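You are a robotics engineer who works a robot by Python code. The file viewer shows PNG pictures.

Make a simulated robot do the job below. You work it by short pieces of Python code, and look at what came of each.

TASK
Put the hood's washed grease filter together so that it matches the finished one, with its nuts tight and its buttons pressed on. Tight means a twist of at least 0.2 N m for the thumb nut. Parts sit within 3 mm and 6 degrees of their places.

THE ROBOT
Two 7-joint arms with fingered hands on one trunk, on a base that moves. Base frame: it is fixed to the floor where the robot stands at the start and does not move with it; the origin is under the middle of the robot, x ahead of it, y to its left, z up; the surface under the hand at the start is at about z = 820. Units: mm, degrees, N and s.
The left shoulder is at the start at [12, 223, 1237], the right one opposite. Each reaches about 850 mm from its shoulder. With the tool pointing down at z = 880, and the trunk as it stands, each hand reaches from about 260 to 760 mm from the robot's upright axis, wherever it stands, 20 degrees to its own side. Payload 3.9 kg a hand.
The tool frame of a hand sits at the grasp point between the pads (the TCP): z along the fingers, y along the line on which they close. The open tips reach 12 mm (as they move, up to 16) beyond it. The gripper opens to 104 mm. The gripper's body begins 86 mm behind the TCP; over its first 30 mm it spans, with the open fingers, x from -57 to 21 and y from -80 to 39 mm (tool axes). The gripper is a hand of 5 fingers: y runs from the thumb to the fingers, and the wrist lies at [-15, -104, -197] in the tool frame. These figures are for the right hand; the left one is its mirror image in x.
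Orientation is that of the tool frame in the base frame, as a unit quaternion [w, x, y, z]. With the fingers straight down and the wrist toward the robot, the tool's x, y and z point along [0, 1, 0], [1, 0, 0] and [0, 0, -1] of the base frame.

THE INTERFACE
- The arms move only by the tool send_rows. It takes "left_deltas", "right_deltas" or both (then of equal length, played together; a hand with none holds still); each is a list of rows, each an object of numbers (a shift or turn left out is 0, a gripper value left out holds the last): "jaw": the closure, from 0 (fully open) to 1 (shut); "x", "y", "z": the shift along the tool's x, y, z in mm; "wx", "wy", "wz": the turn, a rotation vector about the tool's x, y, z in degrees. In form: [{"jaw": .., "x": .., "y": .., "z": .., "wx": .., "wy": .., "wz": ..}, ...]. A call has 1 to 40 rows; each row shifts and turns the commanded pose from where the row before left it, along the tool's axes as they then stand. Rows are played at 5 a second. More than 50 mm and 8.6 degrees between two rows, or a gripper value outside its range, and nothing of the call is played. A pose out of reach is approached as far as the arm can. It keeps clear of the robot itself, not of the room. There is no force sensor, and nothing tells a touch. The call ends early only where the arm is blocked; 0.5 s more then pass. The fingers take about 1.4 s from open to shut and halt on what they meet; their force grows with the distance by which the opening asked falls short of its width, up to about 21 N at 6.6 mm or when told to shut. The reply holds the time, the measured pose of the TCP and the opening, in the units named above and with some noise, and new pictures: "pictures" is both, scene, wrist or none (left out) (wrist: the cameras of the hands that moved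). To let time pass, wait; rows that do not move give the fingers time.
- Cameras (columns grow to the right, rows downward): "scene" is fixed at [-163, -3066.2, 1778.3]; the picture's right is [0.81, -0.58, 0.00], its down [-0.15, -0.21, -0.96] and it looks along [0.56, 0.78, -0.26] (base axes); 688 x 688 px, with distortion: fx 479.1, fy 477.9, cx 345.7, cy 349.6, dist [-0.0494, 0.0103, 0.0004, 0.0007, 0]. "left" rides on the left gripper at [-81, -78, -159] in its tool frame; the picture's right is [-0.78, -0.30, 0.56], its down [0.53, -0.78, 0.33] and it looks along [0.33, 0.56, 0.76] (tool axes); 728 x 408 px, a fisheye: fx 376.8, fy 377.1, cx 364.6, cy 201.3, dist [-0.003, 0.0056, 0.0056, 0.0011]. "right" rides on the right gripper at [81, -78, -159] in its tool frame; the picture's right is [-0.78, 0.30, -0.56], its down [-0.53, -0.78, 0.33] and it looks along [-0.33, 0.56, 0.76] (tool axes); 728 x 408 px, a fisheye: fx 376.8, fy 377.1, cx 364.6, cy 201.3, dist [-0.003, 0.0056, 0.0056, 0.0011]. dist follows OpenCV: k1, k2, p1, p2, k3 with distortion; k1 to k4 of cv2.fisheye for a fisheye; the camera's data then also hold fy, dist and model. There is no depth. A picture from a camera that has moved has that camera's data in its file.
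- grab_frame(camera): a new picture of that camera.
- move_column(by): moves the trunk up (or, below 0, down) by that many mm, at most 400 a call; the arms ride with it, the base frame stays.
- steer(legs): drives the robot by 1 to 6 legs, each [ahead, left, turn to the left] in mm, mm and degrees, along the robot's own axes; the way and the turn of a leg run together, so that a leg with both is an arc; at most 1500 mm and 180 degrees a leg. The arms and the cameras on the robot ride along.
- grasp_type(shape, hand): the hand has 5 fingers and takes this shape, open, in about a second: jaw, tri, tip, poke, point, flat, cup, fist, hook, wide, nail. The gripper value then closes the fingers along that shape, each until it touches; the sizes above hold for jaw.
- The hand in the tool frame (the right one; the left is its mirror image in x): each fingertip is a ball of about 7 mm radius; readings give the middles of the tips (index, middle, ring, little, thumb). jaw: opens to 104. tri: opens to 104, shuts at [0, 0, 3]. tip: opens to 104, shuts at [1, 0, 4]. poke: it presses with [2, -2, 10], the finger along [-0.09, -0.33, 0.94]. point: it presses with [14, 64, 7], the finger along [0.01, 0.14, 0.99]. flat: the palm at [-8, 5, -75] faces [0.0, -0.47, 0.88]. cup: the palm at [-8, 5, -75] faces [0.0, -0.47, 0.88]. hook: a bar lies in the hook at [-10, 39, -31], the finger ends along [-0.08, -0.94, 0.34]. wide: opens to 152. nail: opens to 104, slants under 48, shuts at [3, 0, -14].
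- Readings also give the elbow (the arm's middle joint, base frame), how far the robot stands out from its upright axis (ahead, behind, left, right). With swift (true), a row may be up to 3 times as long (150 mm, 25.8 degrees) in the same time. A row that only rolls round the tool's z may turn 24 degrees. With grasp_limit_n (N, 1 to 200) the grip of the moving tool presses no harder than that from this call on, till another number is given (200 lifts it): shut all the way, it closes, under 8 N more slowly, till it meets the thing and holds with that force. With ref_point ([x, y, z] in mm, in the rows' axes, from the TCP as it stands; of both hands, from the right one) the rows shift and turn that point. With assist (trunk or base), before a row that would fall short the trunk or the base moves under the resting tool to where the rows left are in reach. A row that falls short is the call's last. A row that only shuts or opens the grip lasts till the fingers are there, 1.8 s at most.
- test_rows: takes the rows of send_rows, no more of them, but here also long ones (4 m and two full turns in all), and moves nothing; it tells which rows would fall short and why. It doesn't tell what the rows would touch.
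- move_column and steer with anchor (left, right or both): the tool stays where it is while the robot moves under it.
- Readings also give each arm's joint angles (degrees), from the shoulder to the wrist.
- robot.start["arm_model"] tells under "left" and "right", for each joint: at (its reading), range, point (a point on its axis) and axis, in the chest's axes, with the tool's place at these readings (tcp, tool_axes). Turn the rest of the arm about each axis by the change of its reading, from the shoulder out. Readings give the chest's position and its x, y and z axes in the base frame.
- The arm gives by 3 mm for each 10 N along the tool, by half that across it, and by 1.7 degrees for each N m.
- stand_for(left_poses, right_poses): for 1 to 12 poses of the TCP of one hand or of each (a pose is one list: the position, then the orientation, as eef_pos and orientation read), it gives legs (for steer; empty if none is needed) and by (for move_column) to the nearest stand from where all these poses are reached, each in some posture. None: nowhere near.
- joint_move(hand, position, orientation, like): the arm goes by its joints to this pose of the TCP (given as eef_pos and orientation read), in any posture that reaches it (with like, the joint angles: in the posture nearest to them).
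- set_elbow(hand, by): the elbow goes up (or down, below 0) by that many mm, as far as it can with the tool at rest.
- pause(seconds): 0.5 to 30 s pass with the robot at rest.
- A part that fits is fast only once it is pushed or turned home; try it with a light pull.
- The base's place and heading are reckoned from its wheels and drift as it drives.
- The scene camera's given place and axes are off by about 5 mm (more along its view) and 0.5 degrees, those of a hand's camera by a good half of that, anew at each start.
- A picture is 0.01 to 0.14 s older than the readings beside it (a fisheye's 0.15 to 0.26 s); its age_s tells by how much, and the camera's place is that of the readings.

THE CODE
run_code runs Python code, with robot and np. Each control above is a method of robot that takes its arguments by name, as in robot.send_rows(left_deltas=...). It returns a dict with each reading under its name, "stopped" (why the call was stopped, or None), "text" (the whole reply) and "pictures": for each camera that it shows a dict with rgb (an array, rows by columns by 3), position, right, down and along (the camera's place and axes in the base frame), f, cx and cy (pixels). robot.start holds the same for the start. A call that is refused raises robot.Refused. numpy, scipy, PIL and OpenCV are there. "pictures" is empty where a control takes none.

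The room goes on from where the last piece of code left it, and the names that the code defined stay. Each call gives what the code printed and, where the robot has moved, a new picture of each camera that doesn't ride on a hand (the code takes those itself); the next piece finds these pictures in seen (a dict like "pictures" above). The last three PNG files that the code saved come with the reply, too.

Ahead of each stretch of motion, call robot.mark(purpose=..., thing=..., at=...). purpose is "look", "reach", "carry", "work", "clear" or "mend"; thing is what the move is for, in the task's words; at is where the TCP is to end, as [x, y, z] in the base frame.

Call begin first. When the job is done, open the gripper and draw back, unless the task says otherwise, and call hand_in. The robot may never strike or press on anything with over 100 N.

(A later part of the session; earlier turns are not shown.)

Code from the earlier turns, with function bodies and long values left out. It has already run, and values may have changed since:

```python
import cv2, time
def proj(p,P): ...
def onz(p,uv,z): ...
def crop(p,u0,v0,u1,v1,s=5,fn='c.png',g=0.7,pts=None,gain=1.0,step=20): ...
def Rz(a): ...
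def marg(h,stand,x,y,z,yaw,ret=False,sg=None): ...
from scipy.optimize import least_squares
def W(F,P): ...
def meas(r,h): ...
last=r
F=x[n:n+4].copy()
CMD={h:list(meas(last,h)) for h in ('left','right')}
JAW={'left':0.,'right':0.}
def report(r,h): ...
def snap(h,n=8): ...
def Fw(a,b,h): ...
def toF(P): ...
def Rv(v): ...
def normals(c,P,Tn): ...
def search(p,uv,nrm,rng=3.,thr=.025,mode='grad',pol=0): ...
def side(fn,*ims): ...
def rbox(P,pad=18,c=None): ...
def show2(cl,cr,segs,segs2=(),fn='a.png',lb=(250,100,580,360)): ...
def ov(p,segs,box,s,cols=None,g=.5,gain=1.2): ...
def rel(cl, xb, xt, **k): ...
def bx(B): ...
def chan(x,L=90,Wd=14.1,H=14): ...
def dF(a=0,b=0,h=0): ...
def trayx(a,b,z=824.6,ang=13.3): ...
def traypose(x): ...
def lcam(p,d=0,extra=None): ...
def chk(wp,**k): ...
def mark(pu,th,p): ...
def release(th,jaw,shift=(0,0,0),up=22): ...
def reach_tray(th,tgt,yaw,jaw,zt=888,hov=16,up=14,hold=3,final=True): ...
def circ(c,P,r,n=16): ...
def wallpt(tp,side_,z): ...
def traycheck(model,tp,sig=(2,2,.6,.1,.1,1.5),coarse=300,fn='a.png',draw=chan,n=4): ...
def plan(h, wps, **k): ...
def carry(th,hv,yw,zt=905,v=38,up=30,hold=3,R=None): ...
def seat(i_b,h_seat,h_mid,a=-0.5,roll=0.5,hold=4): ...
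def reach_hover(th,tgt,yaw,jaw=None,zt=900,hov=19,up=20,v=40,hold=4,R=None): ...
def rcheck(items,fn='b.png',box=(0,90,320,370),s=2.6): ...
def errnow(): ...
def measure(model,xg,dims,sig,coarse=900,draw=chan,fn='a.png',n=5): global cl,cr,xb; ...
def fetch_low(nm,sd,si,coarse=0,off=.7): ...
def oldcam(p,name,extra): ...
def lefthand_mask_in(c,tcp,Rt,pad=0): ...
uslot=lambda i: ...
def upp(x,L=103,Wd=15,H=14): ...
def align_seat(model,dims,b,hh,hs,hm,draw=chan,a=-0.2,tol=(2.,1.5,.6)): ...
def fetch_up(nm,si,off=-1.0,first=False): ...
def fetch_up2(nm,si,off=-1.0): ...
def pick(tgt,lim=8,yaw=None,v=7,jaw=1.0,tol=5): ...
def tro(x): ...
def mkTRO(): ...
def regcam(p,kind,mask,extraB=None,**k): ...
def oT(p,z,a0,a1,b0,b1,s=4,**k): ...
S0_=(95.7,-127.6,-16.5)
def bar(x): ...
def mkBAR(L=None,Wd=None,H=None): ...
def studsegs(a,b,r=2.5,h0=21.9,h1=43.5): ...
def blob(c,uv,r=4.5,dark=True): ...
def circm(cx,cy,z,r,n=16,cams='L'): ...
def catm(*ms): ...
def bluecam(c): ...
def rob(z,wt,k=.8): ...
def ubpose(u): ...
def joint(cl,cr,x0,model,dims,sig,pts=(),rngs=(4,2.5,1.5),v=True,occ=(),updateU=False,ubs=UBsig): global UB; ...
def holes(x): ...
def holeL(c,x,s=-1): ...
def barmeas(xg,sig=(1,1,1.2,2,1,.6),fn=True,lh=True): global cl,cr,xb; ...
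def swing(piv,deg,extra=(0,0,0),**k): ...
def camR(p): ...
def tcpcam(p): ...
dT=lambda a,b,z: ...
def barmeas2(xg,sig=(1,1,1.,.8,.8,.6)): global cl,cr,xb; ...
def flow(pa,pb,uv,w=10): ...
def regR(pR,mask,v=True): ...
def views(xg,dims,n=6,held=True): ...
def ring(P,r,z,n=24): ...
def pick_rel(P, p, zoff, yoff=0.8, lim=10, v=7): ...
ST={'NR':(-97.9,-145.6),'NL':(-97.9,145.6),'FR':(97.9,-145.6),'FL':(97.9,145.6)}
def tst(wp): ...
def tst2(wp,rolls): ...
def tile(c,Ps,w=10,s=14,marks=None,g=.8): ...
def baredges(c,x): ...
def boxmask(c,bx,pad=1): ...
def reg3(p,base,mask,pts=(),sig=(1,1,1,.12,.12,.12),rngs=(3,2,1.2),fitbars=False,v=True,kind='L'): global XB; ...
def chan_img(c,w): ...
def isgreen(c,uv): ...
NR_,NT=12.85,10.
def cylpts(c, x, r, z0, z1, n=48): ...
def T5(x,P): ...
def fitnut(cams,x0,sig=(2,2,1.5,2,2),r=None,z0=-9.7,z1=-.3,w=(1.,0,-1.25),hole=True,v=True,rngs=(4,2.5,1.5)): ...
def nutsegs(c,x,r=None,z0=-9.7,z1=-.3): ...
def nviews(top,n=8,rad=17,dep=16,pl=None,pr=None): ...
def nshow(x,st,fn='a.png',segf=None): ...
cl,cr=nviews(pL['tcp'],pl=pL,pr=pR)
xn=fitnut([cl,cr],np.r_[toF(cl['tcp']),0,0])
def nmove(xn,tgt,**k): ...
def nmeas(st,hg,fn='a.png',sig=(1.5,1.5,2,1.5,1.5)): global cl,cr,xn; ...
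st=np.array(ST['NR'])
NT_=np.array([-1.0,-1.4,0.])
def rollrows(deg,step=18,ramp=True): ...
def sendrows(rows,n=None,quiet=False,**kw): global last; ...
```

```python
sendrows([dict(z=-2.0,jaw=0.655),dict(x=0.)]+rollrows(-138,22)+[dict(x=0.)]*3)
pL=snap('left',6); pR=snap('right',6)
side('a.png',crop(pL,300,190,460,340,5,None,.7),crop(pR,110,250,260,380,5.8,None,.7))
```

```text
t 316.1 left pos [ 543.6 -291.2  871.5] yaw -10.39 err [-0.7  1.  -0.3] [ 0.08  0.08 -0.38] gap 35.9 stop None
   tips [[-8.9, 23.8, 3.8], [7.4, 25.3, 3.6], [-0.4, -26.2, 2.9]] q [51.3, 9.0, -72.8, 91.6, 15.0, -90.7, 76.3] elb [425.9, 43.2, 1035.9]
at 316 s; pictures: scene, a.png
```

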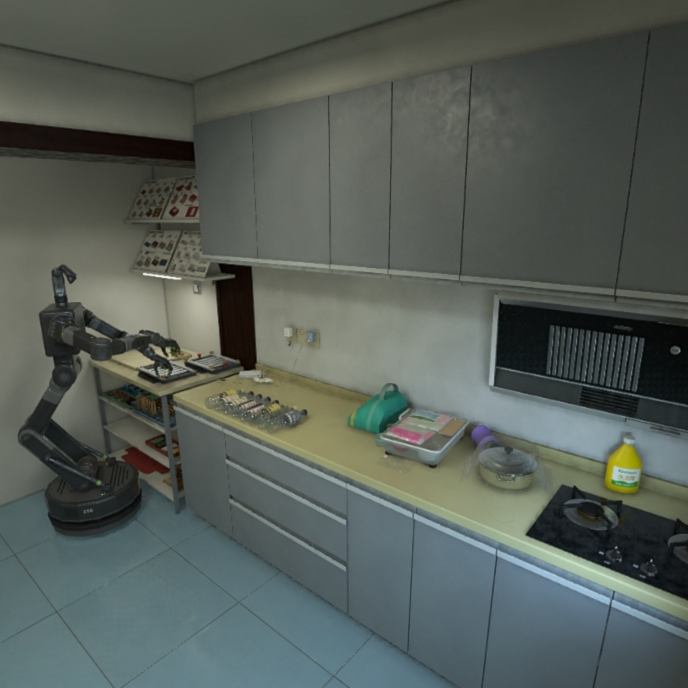

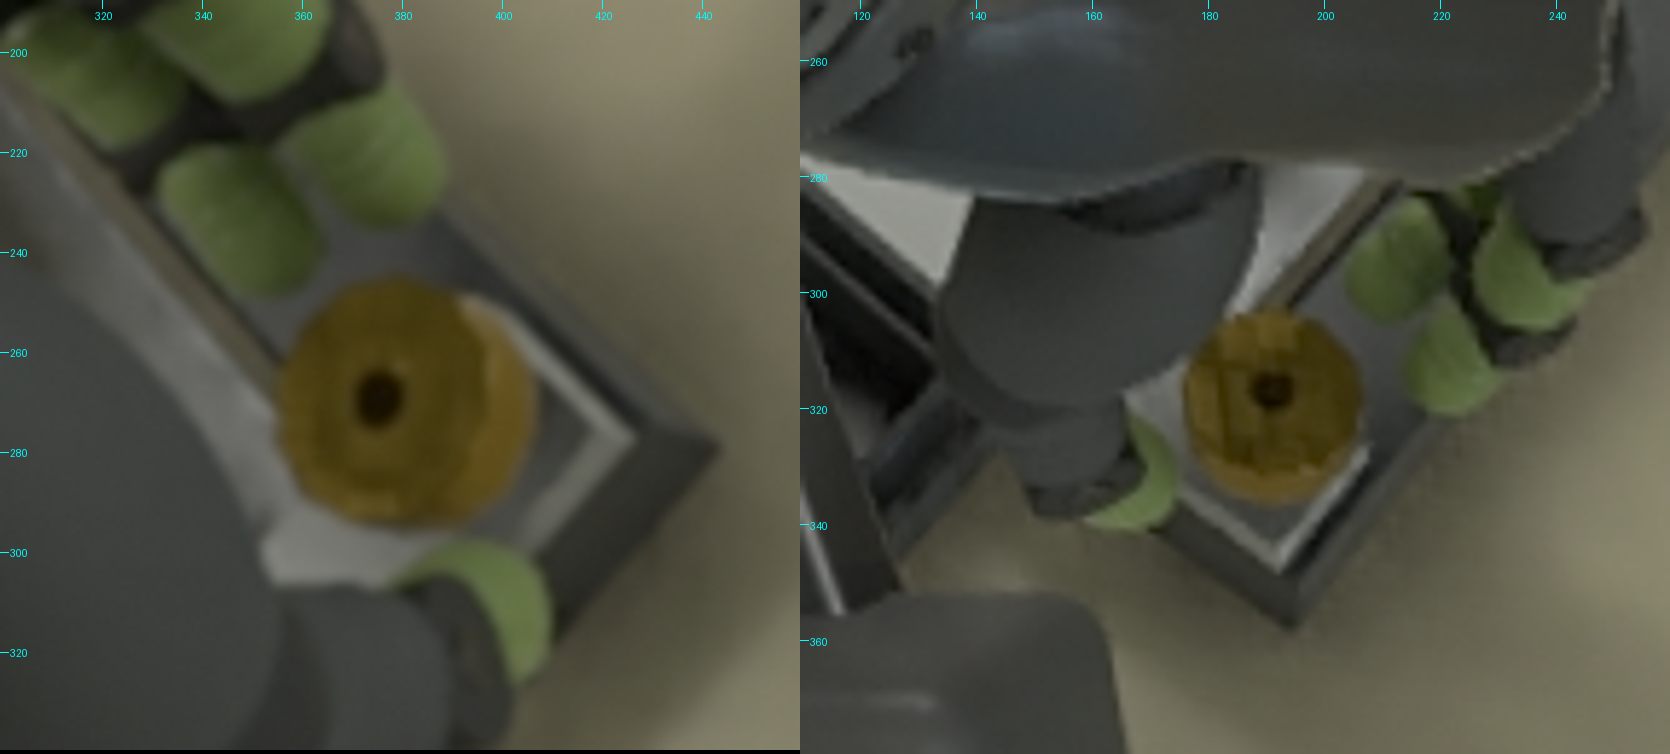

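```python
HL=[]
def hmeas(st,hg,pl=None,pr=None,fn='a.png',useR=True):
    global cl,cr,xn
    cl,cr=nviews(Fw(*st,hg),pl=pl,pr=pr); xn=fitnut([cl,cr] if useR else [cl],np.r_[st,hg,0,0],sig=(1,1,2,.5,.5) if useR else (.3,.3,2,.5,.5))
    hs=[fitnut([c],np.r_[st,xn[2],0,0],sig=(.02,.02,3,.1,.1),v=False,rngs=(2.5,1.5))[2] for c in ([cl,cr] if useR else [cl])]
    it=cl['Rt'].T@(Fw(*st,xn[2])-cl['tcp'])
    print('off',(xn[:2]-st).round(2),'h',xn[2].round(2),'hL,hR',np.round(hs,2),'tcp',toF(cl['tcp']).round(2),'stud in tool',it.round(2),'nut in tool',(cl['Rt'].T@(W(F,xn[:3])-cl['tcp'])).round(2),'err',errnow().round(1))
    HL.append((last['t'],xn.copy(),hs,cl,cr))
    if fn: nshow(xn,st,fn)
hmeas(st,51.6,pL,pR)
```

```text
reg3 L [-0.34 -0.16  1.22 -0.07 -0.14 -0.21] (115, np.float64(0.33), [])
reg3 R [ 0.04  0.25  0.05 -0.03  0.01  0.01] (105, np.float64(0.27), [])
nut [ -98.57 -145.14   51.56   -0.04   -0.07] sd [0.32 0.17 0.58 0.48 0.49] [('L', 48, -0.01, 0.33), ('R', 48, -0.15, 0.37)] [[-0.4, 0.3], [0.7, 0.4]]
off [-0.67  0.46] h 51.56 hL,hR [50.78 51.57] tcp [ -94.93 -144.22   50.27] stud in tool [-2.37 -2.25 -1.3 ] nut in tool [-2.2  -3.04 -1.3 ] err [-0.7  1.  -0.3]
at 316 s; pictures: a.png
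```

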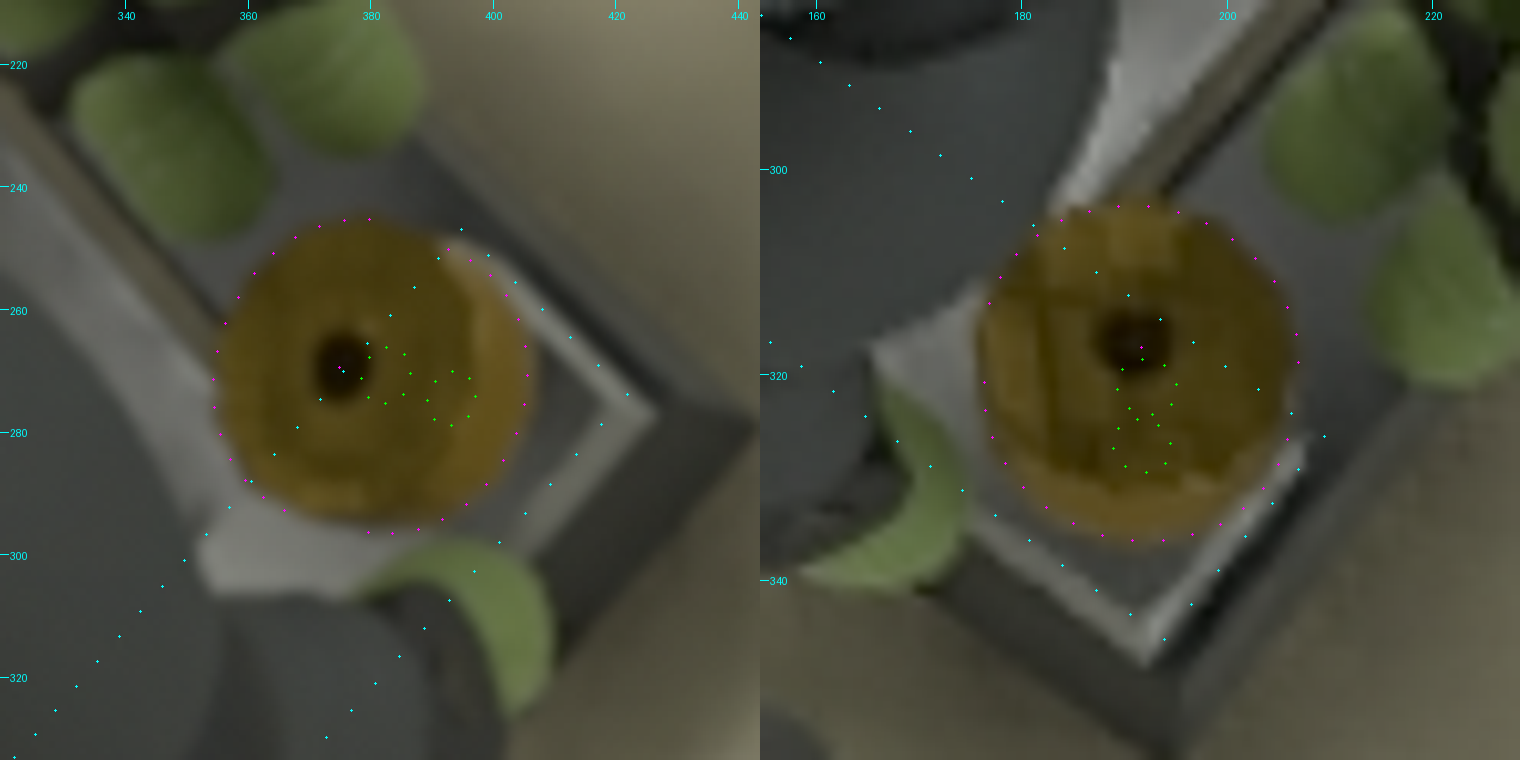

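```python
def stroke(deg,press=0.,sink=0.,shift=(0,0),lim=10,back=None,step=20,jo=0.655,hold=0,quiet=True):
    back=deg if back is None else back
    rows=[]
    if np.any(shift): rows.append(dict(x=float(shift[0]),y=float(shift[1])))
    rows+=[dict(jaw=1.0)]
    if press: rows.append(dict(z=float(press)))
    rows+=rollrows(deg,step)+[dict(x=0.)]
    if back: rows+=[dict(z=float(sink-press),jaw=jo),dict(x=0.)]+rollrows(-back,23)
    return sendrows(rows+[dict(x=0.)]*hold,grasp_limit_n=lim,quiet=quiet)
stroke(140,press=1.,shift=(-.8,-1.2),hold=1,quiet=False)
stroke(140,press=.5,sink=.2,hold=1,quiet=False)
stroke(140,press=.5,sink=.2,hold=3,quiet=False)
hmeas(st,50.6)
```

```text
t 323.0 left pos [ 541.7 -292.9  872. ] yaw -10.39 err [-1.2 -0.1  0.2] [-0.11 -0.23 -0.38] gap 33.7 stop None
   tips [[-9.2, 25.2, 4.4], [7.4, 25.3, 3.6], [-0.4, -26.2, 2.9]] q [54.0, 9.8, -76.5, 92.0, 17.5, -90.0, 79.7] elb [432.5, 43.9, 1047.6]
t 329.2 left pos [ 541.9 -293.3  872.2] yaw -10.39 err [-1.  -0.5  0.6] [-0.17  0.02 -0.38] gap 37.3 stop None
   tips [[-9.2, 25.2, 4.4], [7.4, 25.3, 3.6], [-0.4, -26.2, 2.9]] q [53.6, 9.7, -75.7, 91.9, 17.2, -90.1, 79.1] elb [433.1, 43.8, 1047.7]
t 335.6 left pos [ 541.8 -291.9  872.8] yaw -10.46 err [-1.1  0.9  1.4] [ 0.07 -0.08 -0.45] gap 35.6 stop None
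   tips [[-9.7, 24.3, 4.3], [9.3, 25.0, 4.6], [-0.4, -26.2, 2.9]] q [53.5, 9.5, -75.8, 91.6, 16.9, -90.1, 78.9] elb [430.1, 44.8, 1047.1]
reg3 L [-0.79 -1.77  1.53 -0.   -0.15 -0.17] (115, np.float64(0.33), [])
reg3 R [-0.02  0.31  0.83 -0.02  0.01 -0.01] (120, np.float64(0.29), [])
nut [ -97.84 -144.95   49.22   -0.1    -0.13] sd [0.31 0.17 0.54 0.48 0.48] [('L', 48, -0.07, 0.29), ('R', 48, -0.04, 0.29)] [[-0.3, -0.3], [0.8, 0.8]]
off [0.06 0.65] h 49.22 hL,hR [49.51 50.84] tcp [ -95.91 -144.86   49.71] stud in tool [-1.43 -1.57  0.47] nut in tool [-0.8  -1.76  0.47] err [-1.1  0.9  1.4]
at 336 s; pictures: scene, a.png
```

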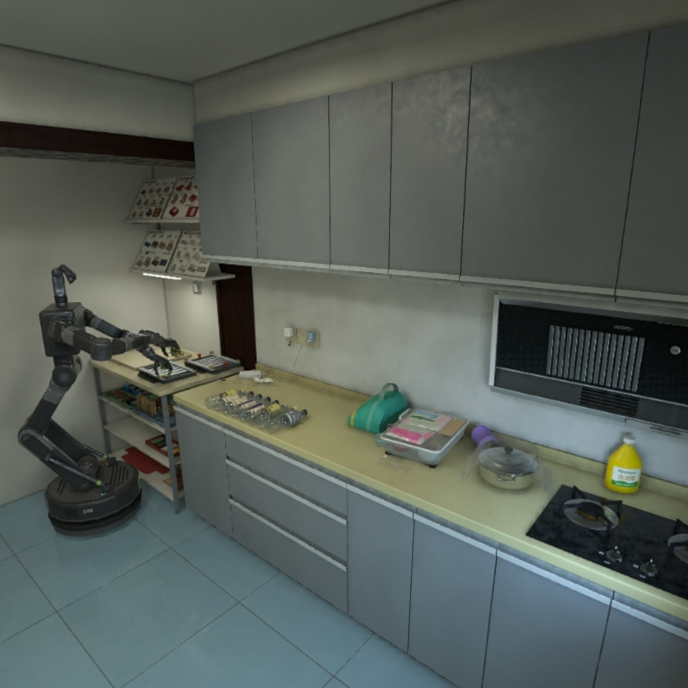

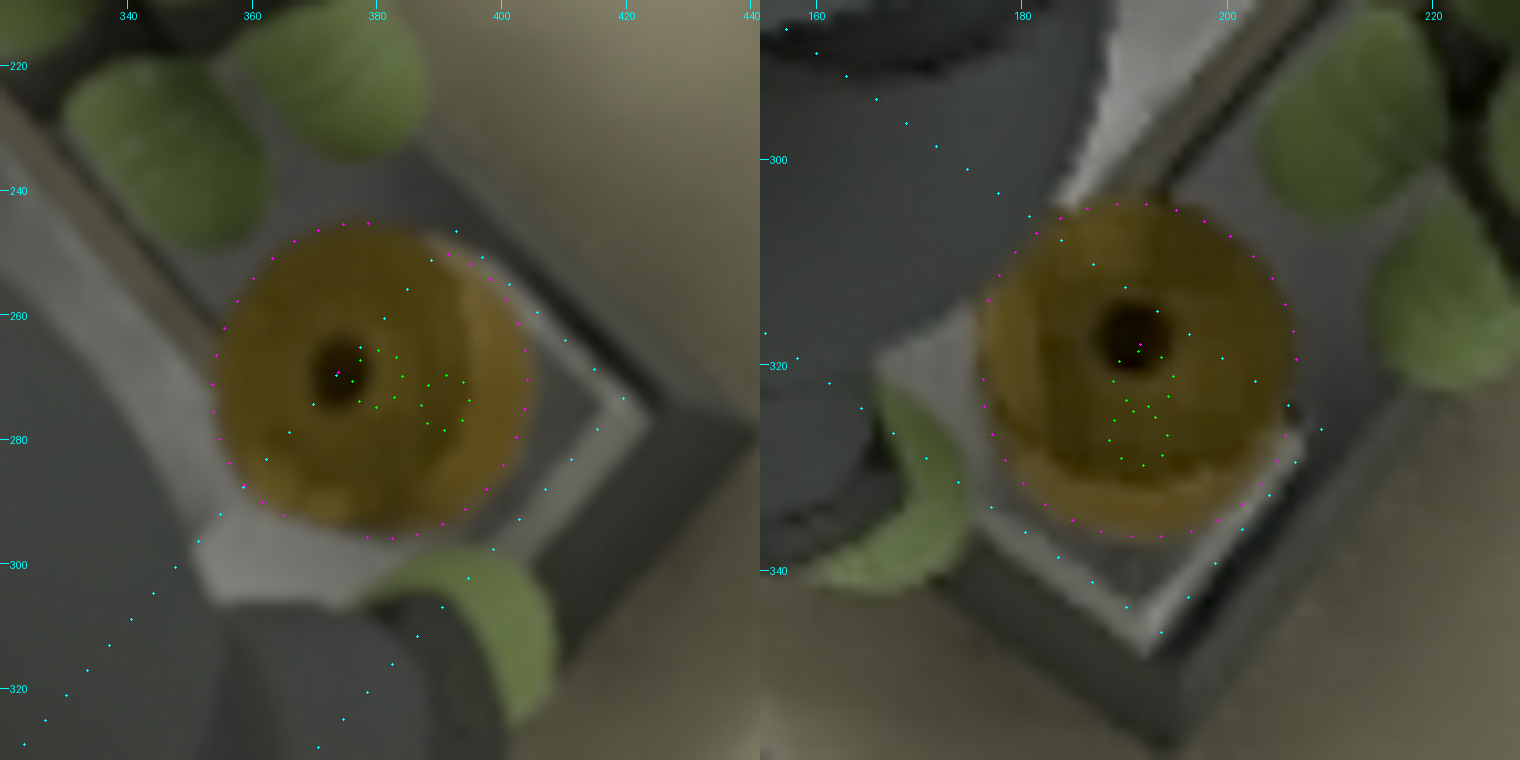

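```python
a_,b_=HL[0],HL[1]
for k,uvs in ((3,[(375,269),(440,279),(424,277),(356,302)]),(4,[(191,317),(193,355),(192,345),(170,330)])):
    print([flow(a_[k],b_[k],uv,6).tolist() for uv in uvs])
tip=np.array(last['left_fingertips'])[4]; Pw=cl['tcp']+cl['Rt']@tip
sg=lambda c:[[p] for p in circ(c,Pw,7.,24)]
side('a.png',ov(cl,sg(cl),(355,275,425,345),11,g=.7,gain=1.2),ov(cr,sg(cr),(140,305,190,355),15.4,g=.7,gain=1.2))
```

```text
[[-1.2, 0.2, 0.98], [-2.0, 0.2, 1.0], [-2.2, 0.0, 0.98], [-0.8, -0.4, 0.99]]
[[0.0, 0.4, 0.9], [0.0, 0.0, 1.0], [0.0, 0.0, 1.0], [0.0, 1.2, 0.96]]
at 336 s; pictures: a.png
```

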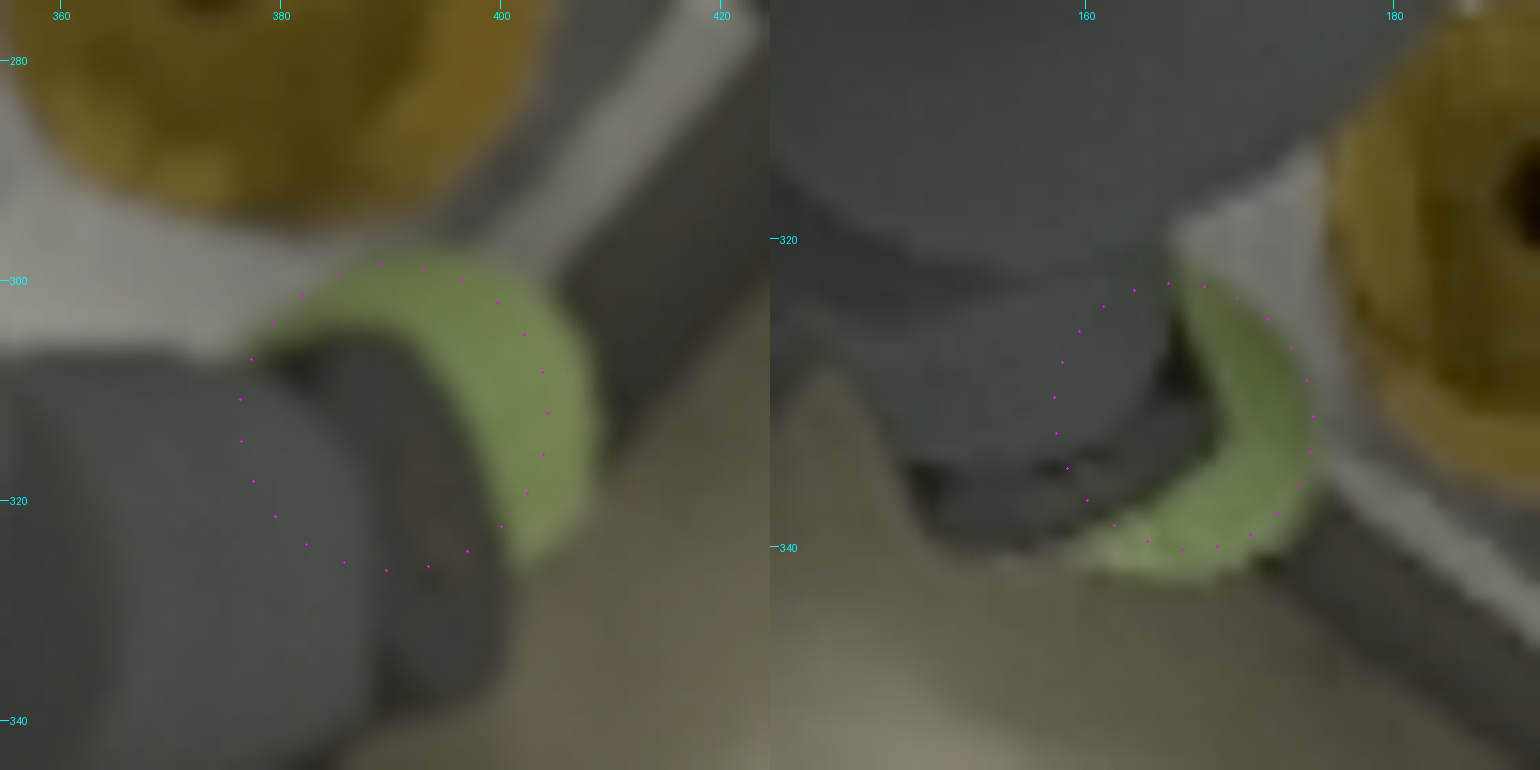

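```python
THB=np.array([-.6,-26.,12.4])
def orbit(nturn,r=10.,npt=10,dz=.6,ph0=-90.):
    n=int(round(nturn*npt)); ph=np.radians(ph0+360./npt*np.arange(n+1)); P=np.c_[r*np.cos(ph),r*np.sin(ph),dz/npt*np.arange(n+1)]
    return [dict(x=float(d[0]),y=float(d[1]),z=float(d[2])) for d in np.diff(P,axis=0)]
def R_(x=0.,y=0.,z=0.,**k): return dict(x=float(x),y=float(y),z=float(z),**k)
nt=np.array([-1.0,-1.9]); sh=nt+[0,-10]-THB[:2]; htcp=49.9; hn=50.6
up=hn+THB[2]+4-htcp
rows=[R_(z=-up*.45),R_(0,sh[1]*.1,-up*.5),R_(sh[0],sh[1]*.7,-up*.05),R_(0,sh[1]*.2,2.),R_(z=3),R_(z=2)]+orbit(3)+[R_()]*3
mark('work','thumb nut',CMD['left'][0]+[0,0,10])
sendrows(rows)
hmeas(st,49.,useR=False)
```

```text
t 343.8 left pos [ 553.9 -295.3  878.2] yaw -10.55 err [-2.9  0.3 -1.5] [ 0.08  0.08 -0.54] gap 35.4 stop None
   tips [[-9.7, 24.3, 4.3], [9.3, 25.0, 4.6], [0.2, -27.9, 5.3]] q [54.8, 9.2, -74.8, 89.7, 18.3, -89.2, 77.3] elb [436.4, 42.1, 1049.7]
reg3 L [ 0.41  1.13 -0.8  -0.01  0.02  0.1 ] (87, np.float64(0.38), [])
reg3 R [ 0.55  0.22 -0.18 -0.02  0.05  0.01] (74, np.float64(0.32), [])
nut [ -97.9  -145.6    50.31    0.09   -0.04] sd [0.24 0.15 0.44 0.48 0.49] [('L', 40, -0.04, 0.18)] [[-0.1, 0.1]]
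off [0. 0.] h 50.31 hL,hR [50.33] tcp [ -87.8  -148.84   57.43] stud in tool [ -0.8  -10.57   7.13] nut in tool [ -0.8  -10.57   7.13] err [-2.9  0.3 -1.5]
at 344 s; pictures: scene, a.png
```

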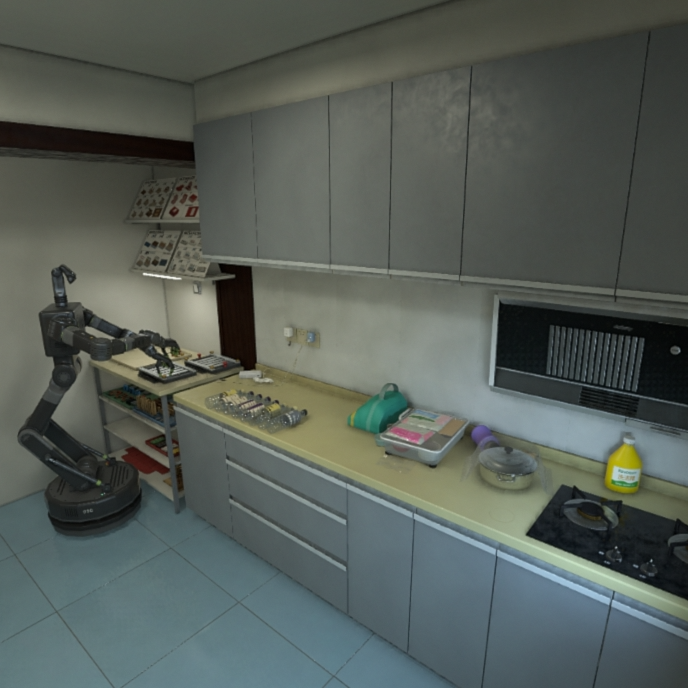

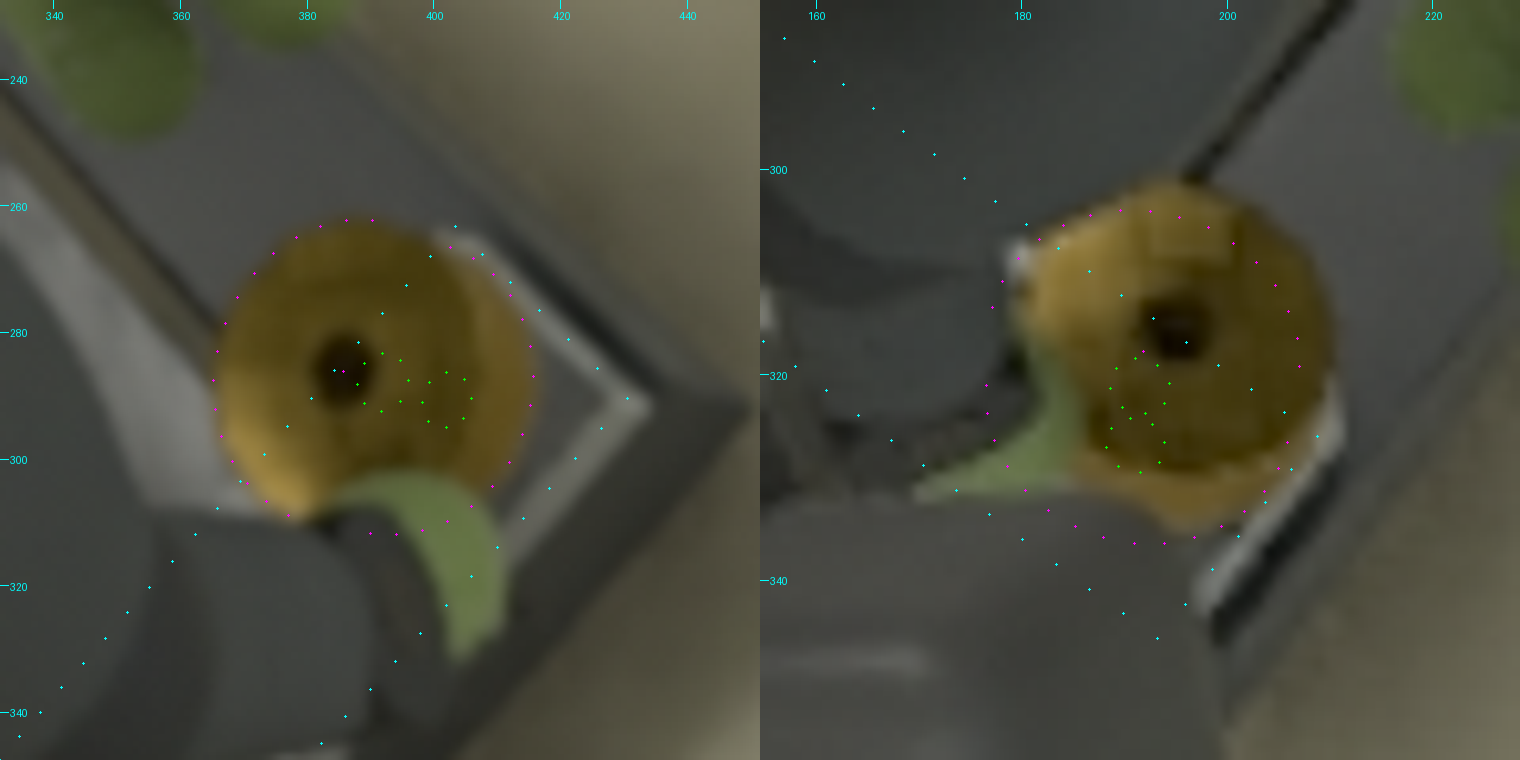

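```python
pR=cr; 
for uv in [(250,258),(296,212),(300,208),(128,97),(199,89),(236,70),(321,202),(368,184)]: print(uv,flow(HL[1][4],cr,uv,7))
side('a.png',crop(HL[1][4],0,80,340,380,2.4,None,.6),crop(cr,0,80,340,380,2.4,None,.6))
side('b.png',crop(HL[1][3],300,190,480,360,4.5,None,.6),crop(cl,300,190,480,360,4.5,None,.6))
```

```text
(250, 258) [4.2  6.   0.17]
(296, 212) [ 1.   -2.2   0.94]
(300, 208) [ 0.6  -1.8   0.94]
(128, 97) [ 0.   -0.2   0.99]
(199, 89) [0.   0.   0.98]
(236, 70) [0.   0.   0.99]
(321, 202) [ 0.   -0.2   0.99]
(368, 184) [0.   0.   0.97]
at 344 s; pictures: a.png, b.png
```

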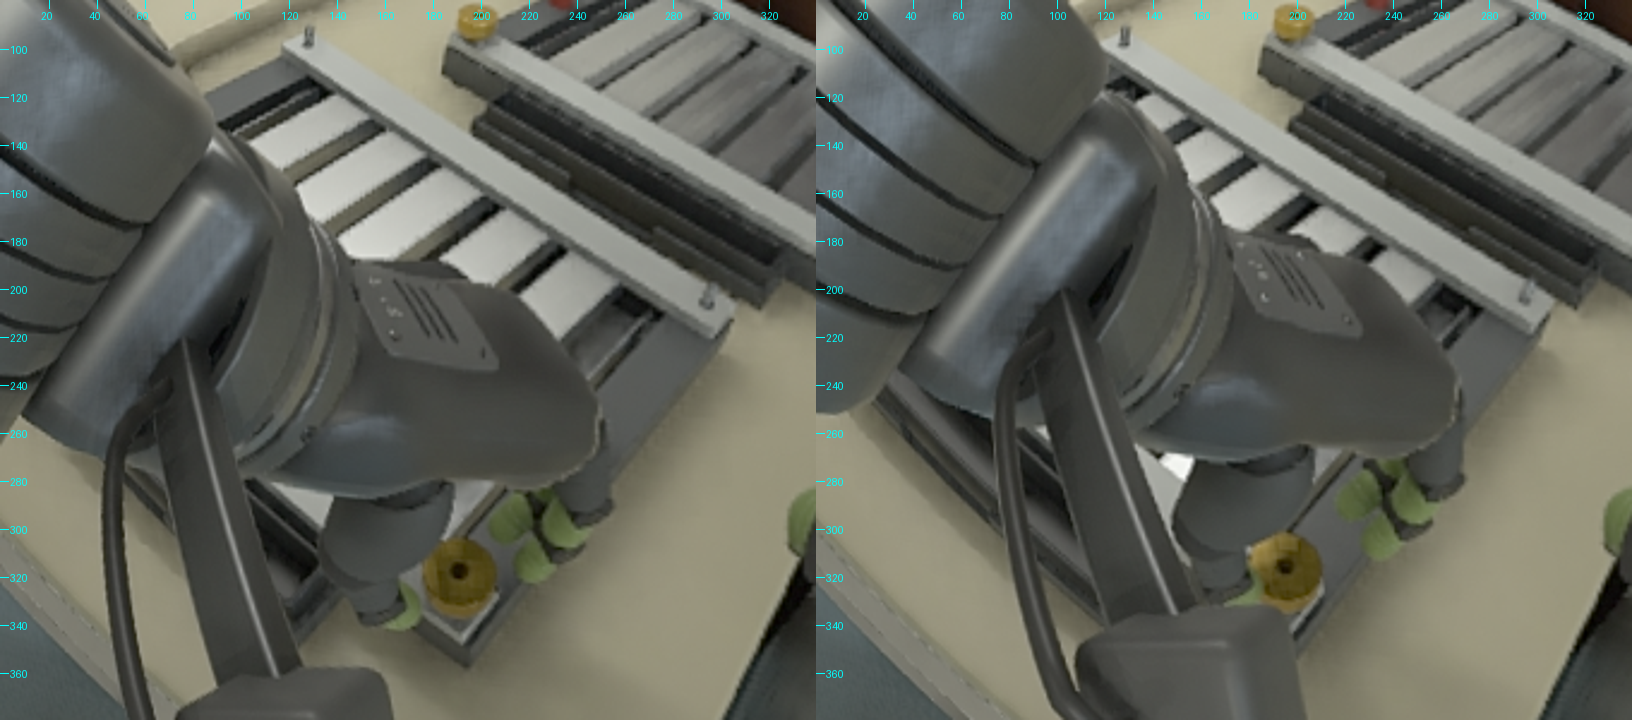

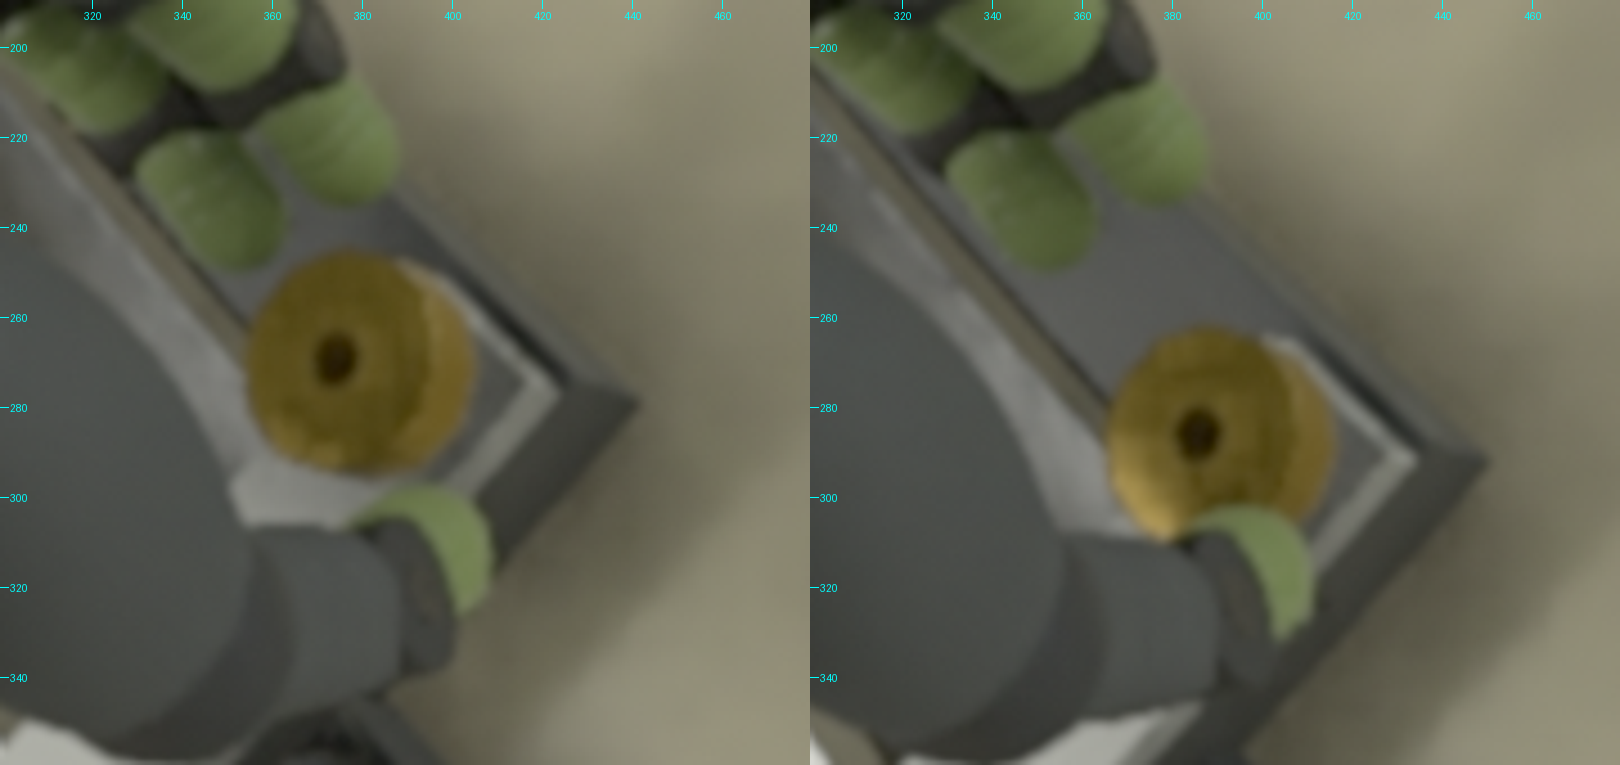

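```python
z32=Fw(0,0,32)[2]
A0_,A1_=lcam(HL[1][3]['raw']),lcam(cl['raw'])
c0_=np.array([422.3,277.2]); f_=flow(A0_,A1_,(424,277),5) 
def match(pa,pb,uv,guess,w=6):
    A=np.asarray(pa['rgb'],np.float32).mean(2); B=np.asarray(pb['rgb'],np.float32).mean(2); u,v=map(int,uv); gu,gv=map(int,guess)
    T_=A[v-w:v+w+1,u-w:u+w+1]; S=B[gv-w-4:gv+w+5,gu-w-4:gu+w+5]
    r=cv2.matchTemplate(cv2.resize(S,None,fx=10,fy=10,interpolation=cv2.INTER_CUBIC),cv2.resize(T_,None,fx=10,fy=10,interpolation=cv2.INTER_CUBIC),cv2.TM_CCOEFF_NORMED); i=np.unravel_index(r.argmax(),r.shape)
    return np.array([gu+i[1]/10-4,gv+i[0]/10-4]),r.max()
q1,s1=match(A0_,A1_,(421,277),(431,291)); h0=blob(A0_,(374.5,269.5),7); h1=blob(A1_,(385.5,286),7); print(q1,s1,h0,h1)
C0=toF(onz(A0_,(421,277),Fw(0,0,28)[2])); C1=toF(onz(A1_,q1,Fw(0,0,28)[2])); print('corner moved',C1-C0)
N0=toF(onz(A0_,h0,Fw(0,0,50.6)[2]))
for h in(47,48,49,50,50.6,51.5): print(h,(toF(onz(A1_,h1,Fw(0,0,h)[2]))-N0-(C1-C0))[:2].round(2))
hr0=blob(HL[1][4],(191,317.5),4.5); hr1=blob(cr,(195,315.5),4.5); print(hr0,hr1)
N0=toF(onz(HL[1][4],hr0,Fw(0,0,50.6)[2]))
for h in(47,48,49,50,50.6,51.5): print(h,(toF(onz(HL[1][4],hr1,Fw(0,0,h)[2]))-N0)[:2].round(2))
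for uv in [(296,212),(128,97)]:
    f_=flow(HL[1][4],cr,uv,7); print(toF(onz(HL[1][4],np.array(uv)+f_[:2],z32))-toF(onz(HL[1][4],uv,z32)))
```

```text
[431.7 292.3] 0.96195644 [374.130006   269.66929734] [385.86227357 286.12792543]
corner moved [ 4.60391727 -1.66062706  0.        ]
47 [2.3  1.19]
48 [1.74 0.9 ]
49 [1.18 0.61]
50 [0.62 0.32]
50.6 [0.29 0.15]
51.5 [-0.22 -0.11]
[190.78066749 317.32998037] [195.07598592 315.6132118 ]
47 [ 5.19 -0.92]
48 [ 4.76 -1.18]
49 [ 4.32 -1.43]
50 [ 3.88 -1.69]
50.6 [ 3.62 -1.84]
51.5 [ 3.22 -2.07]
[4.03599117 0.81989796 0.        ]
[0.33755892 0.41730032 0.        ]
at 344 s; pictures: none, as the robot has not moved
```

```python
Fold=np.array(F,float).copy(); Pn=Fw(2.1,-.6,0); print(type(F))
F[0],F[1],F[3]=Pn[0],Pn[1],F[3]+.73
mark('mend','thumb nut',Fw(*st,49.5))
sendrows([R_(0,-5.5,-1),R_(0,-4.6,2),R_(0,-.3,4),R_(0,0,3)]+[R_()]*3)
hmeas(st,50.6)
```

```text
<class 'numpy.ndarray'>
t 345.3 left pos [ 545.5 -294.1  869.3] yaw -10.55 err [-1.  -0.3 -2.4] [ 0.23 -0.09 -0.54] gap 35.6 stop None
   tips [[-9.7, 24.3, 4.3], [9.3, 25.0, 4.6], [-0.1, -24.6, 3.7]] q [53.5, 9.3, -75.5, 90.8, 16.9, -89.5, 78.4] elb [433.8, 44.8, 1048.6]
reg3 L [-1.83 -0.84  1.14 -0.05 -0.18 -0.12] (117, np.float64(0.35), [])
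reg3 R [ 0.39  0.29  0.45 -0.02  0.02 -0.03] (97, np.float64(0.26), [])
nut [ -98.16 -145.14   49.45   -0.05   -0.1 ] sd [0.33 0.17 0.57 0.48 0.48] [('L', 47, -0.06, 0.3), ('R', 48, 0.08, 0.39)] [[0.0, 0.2], [0.9, 0.4]]
off [-0.26  0.46] h 49.45 hL,hR [49.3  49.72] tcp [ -96.   -144.57   48.75] stud in tool [-1.68 -1.36 -0.71] nut in tool [-1.35 -1.77 -0.71] err [-1.  -0.3 -2.4]
at 345 s; pictures: scene, a.png
```

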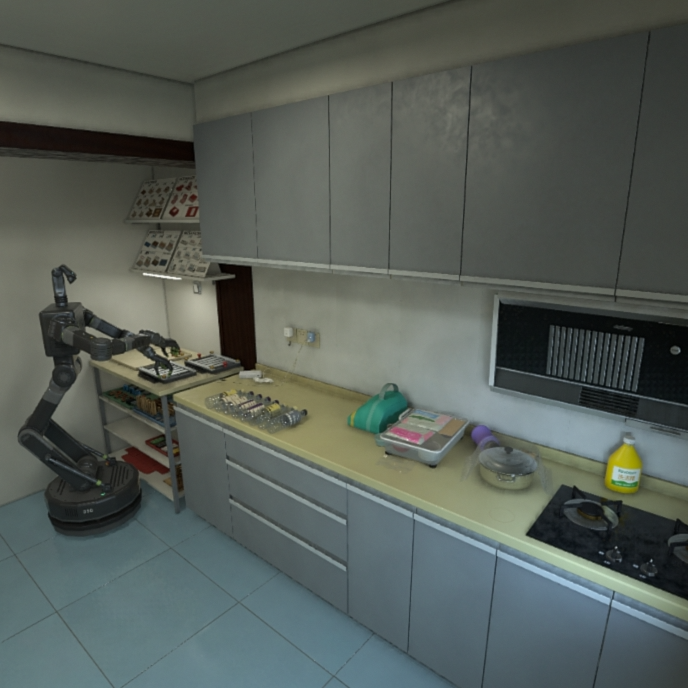

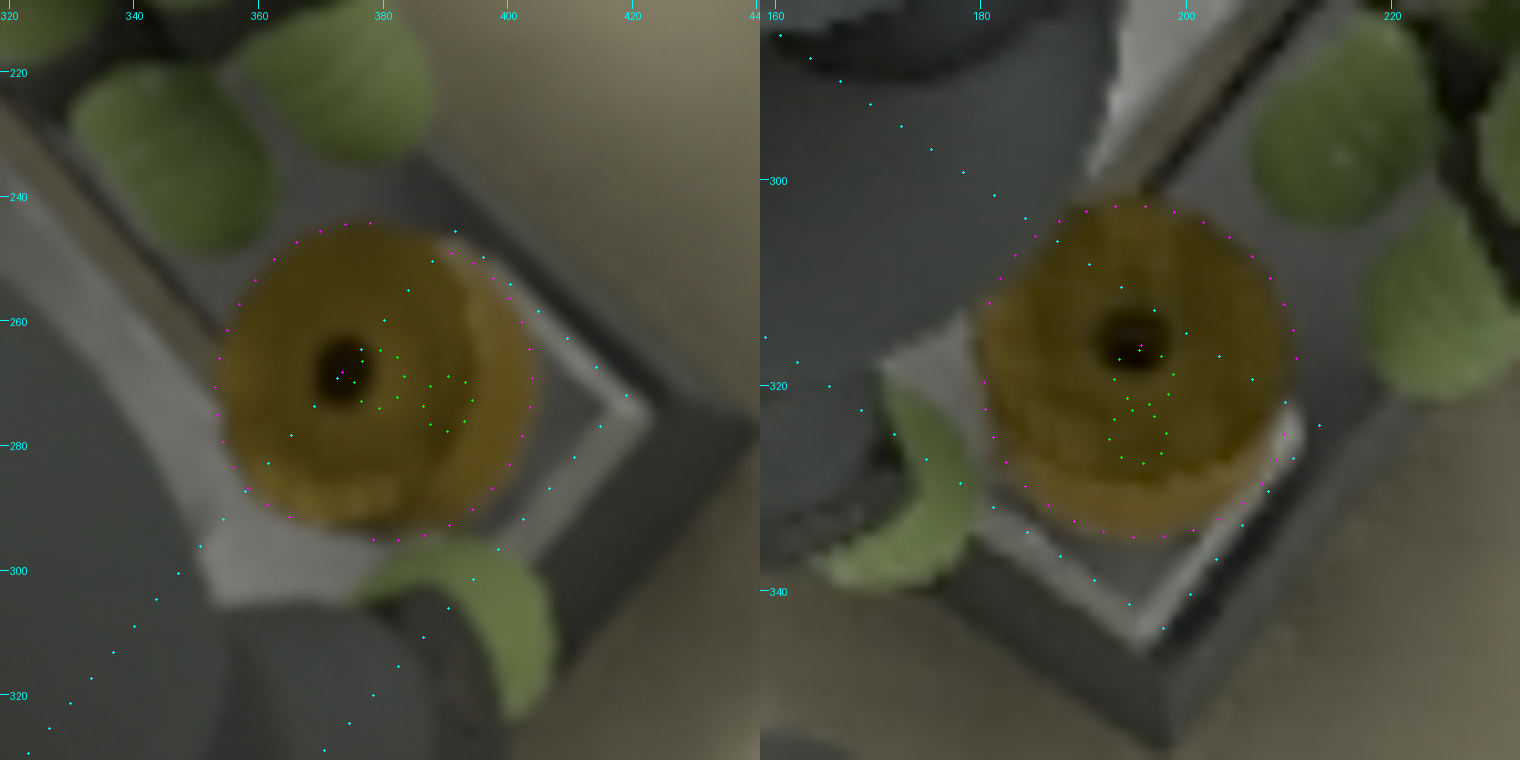

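```python
def stroke(deg,sink=0.,shift=(0,0),lim=10,back=None,step=22,jo=0.665,hold=0,quiet=True,dwell=1):
    back=deg if back is None else back
    rows=[]
    if np.any(shift): rows.append(R_(shift[0],shift[1]))
    rows+=[dict(jaw=1.0)]+rollrows(deg,step)+[R_()]*dwell
    if back: rows+=[R_(z=sink,jaw=jo),R_()]+rollrows(-back,23.5)
    return sendrows(rows+[R_()]*hold,grasp_limit_n=lim,quiet=quiet)
def dh(ref,now,stp,href,cor):
    # height of the nut from its hole against a corner of the bar, left camera, same hand pose
    A0_,A1_=ref,now; Pc=Fw(*cor); u0=proj(A0_,Pc); q1,s1=match(A0_,A1_,np.round(u0),np.round(proj(A1_,Pc)),7); zc=Pc[2]
    d=toF(onz(A1_,q1,zc))-toF(onz(A0_,np.round(u0),zc))
    h0=blob(A0_,proj(A0_,Fw(*stp,href)),7); h1=blob(A1_,proj(A1_,Fw(*stp,xn[2])),7); N0=toF(onz(A0_,h0,Fw(0,0,href)[2]))
    hs=np.arange(42,55,.05); e=[np.linalg.norm((toF(onz(A1_,h1,Fw(0,0,h)[2]))-N0-d)[:2]) for h in hs]; i=np.argmin(e); return round(hs[i],2),round(e[i],2),round(s1,2)
corNR=(-110.5,-156.5,29)
print([dh(HL[0][3],h[3],st,51.4,corNR) for h in (HL[0],HL[1],HL[3])])
mark('work','thumb nut',Fw(*st,48))
for i in range(5):
    stroke(145,sink=.15,hold=3 if i==4 else 0); print(last['t'],errnow().round(1))
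hmeas(st,48.8); print(dh(HL[0][3],cl,st,51.4,corNR))
```

```text
[(np.float64(51.4), np.float64(0.0), np.float32(1.0)), (np.float64(51.1), np.float64(0.23), np.float32(0.96)), (np.float64(52.85), np.float64(0.91), np.float32(0.97))]
351.7 [-1.1  0.1 -2.2]
358.1 [-2.1  0.9 -0.6]
364.3 [-2.3 -0.5 -1.4]
370.3 [-1.8 -0.2 -1.1]
376.6 [-1.   0.1 -2. ]
reg3 L [-0.75 -1.31  1.77 -0.02 -0.12 -0.14] (115, np.float64(0.39), [])
reg3 R [ 0.28  0.45  0.87 -0.02  0.01 -0.04] (102, np.float64(0.27), [])
nut [ -98.09 -145.17   47.5    -0.04   -0.04] sd [0.34 0.18 0.59 0.48 0.49] [('L', 48, -0.04, 0.26), ('R', 48, 0.19, 0.46)] [[0.4, 0.4], [0.7, 0.5]]
off [-0.19  0.43] h 47.5 hL,hR [47.42 48.08] tcp [ -95.86 -145.03   48.11] stud in tool [-1.3  -1.68  0.6 ] nut in tool [-0.98 -2.02  0.6 ] err [-1.   0.1 -2. ]
(np.float64(51.9), np.float64(1.07), np.float32(0.92))
at 377 s; pictures: scene, a.png
```

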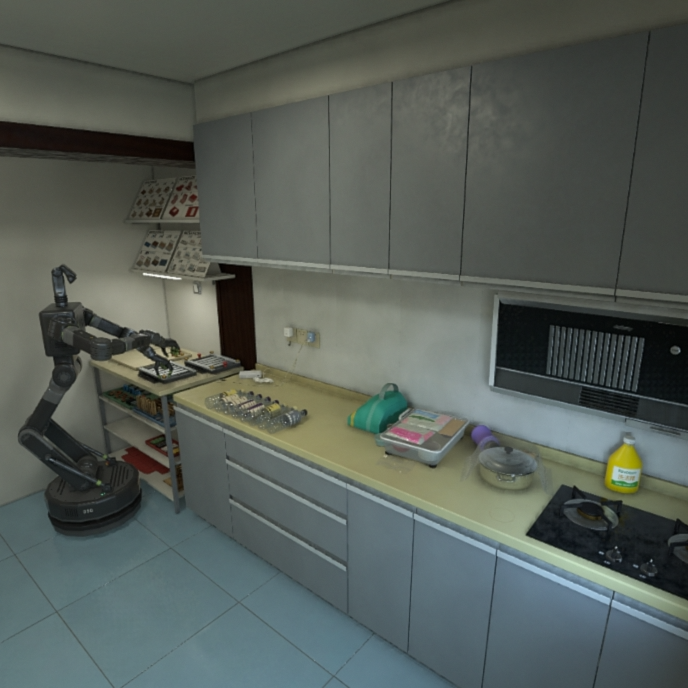

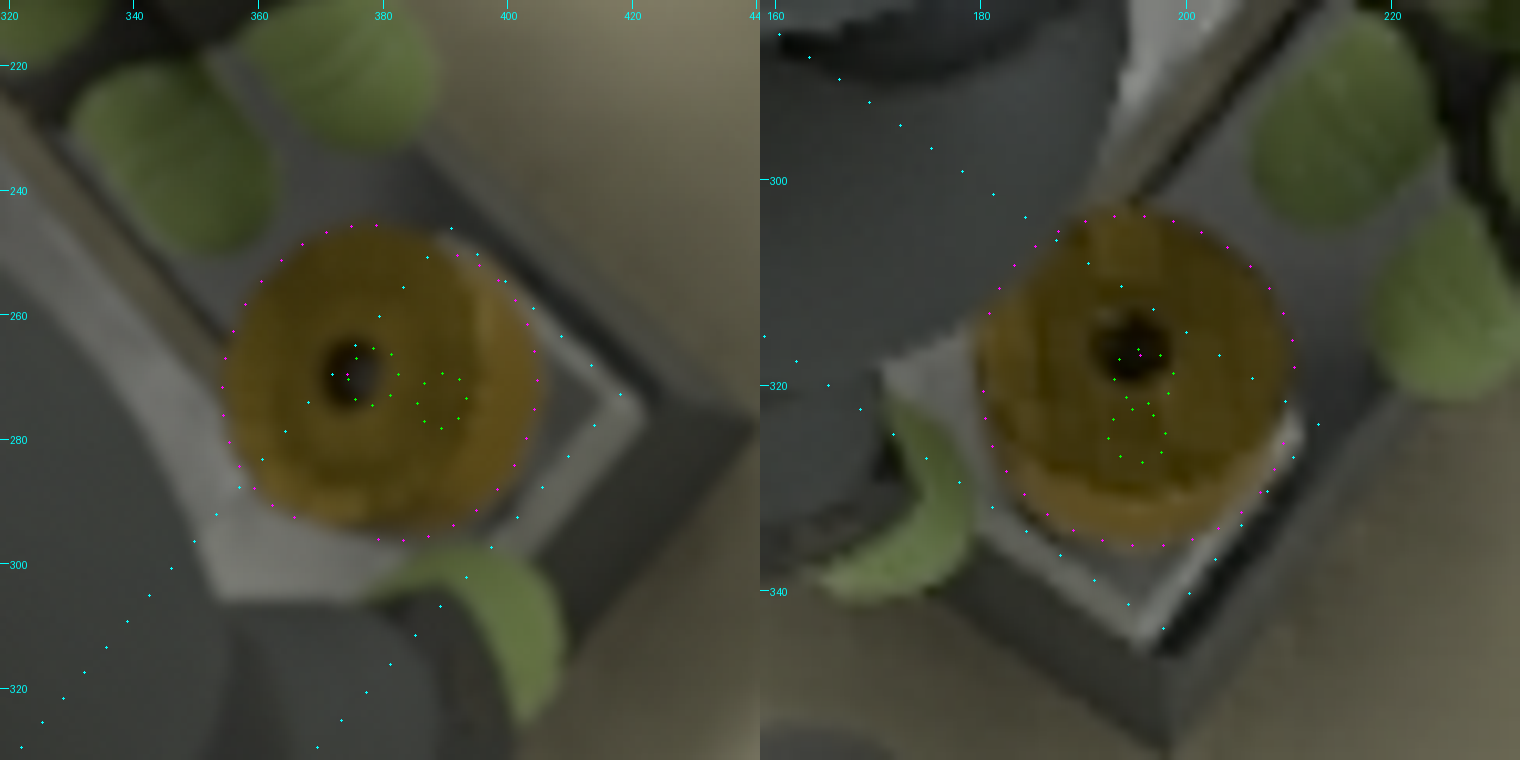

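```python
def phase(c,x,v=False):
    P,T,f=cylpts(c,x,NR_,-9.7,-.3,n=180); Ro=Rz(F[3])@Rv([x[3],x[4],0]); uv,nr,ln=normals(c,T5(x,P),T@Ro.T); ctr=proj(c,T5(x,[0,0,-5])); nr=nr*np.sign(((uv-ctr)*nr).sum(1))[:,None]
    out=[]
    for w in ((1.,0,-1.25),(.6,.2,-1.)):
        o,wt=search(chan_img(c,w),uv,nr,2.,.012,'grad',-np.ones(len(uv))); ok=(wt>0)&~(isgreen(c,uv+nr*2.5)&(f>-.3))&(np.abs(f)>.12); th=np.arctan2(P[:,1],P[:,0])
        A=np.c_[np.cos(12*th),np.sin(12*th),np.ones_like(th),np.cos(th),np.sin(th),np.cos(2*th),np.sin(2*th),np.cos(3*th),np.sin(3*th),np.cos(4*th),np.sin(4*th)][ok]
        s=least_squares(lambda z:np.r_[A@z-o[ok],z[2:]*.1],np.zeros(11),loss='soft_l1',f_scale=.3).x; out.append(s[0]+1j*s[1])
    z=np.mean(out); return round(float(np.degrees(np.angle(z))/12%30),1),round(float(abs(z)),2)
Fnew=F.copy()
for i,h in enumerate(HL):
    F[:]=Fold if i<3 else Fnew
    print(h[0],phase(h[3],h[1]),phase(h[4],h[1]) if i!=2 else None)
F[:]=Fnew
```

```text
316.1 (3.6, 0.23) (3.5, 0.08)
335.6 (12.6, 0.19) (14.8, 0.06)
343.8 (8.8, 0.2) None
345.3 (8.3, 0.18) (6.8, 0.1)
376.6 (8.1, 0.19) (12.1, 0.03)
at 377 s; pictures: none, as the robot has not moved
```

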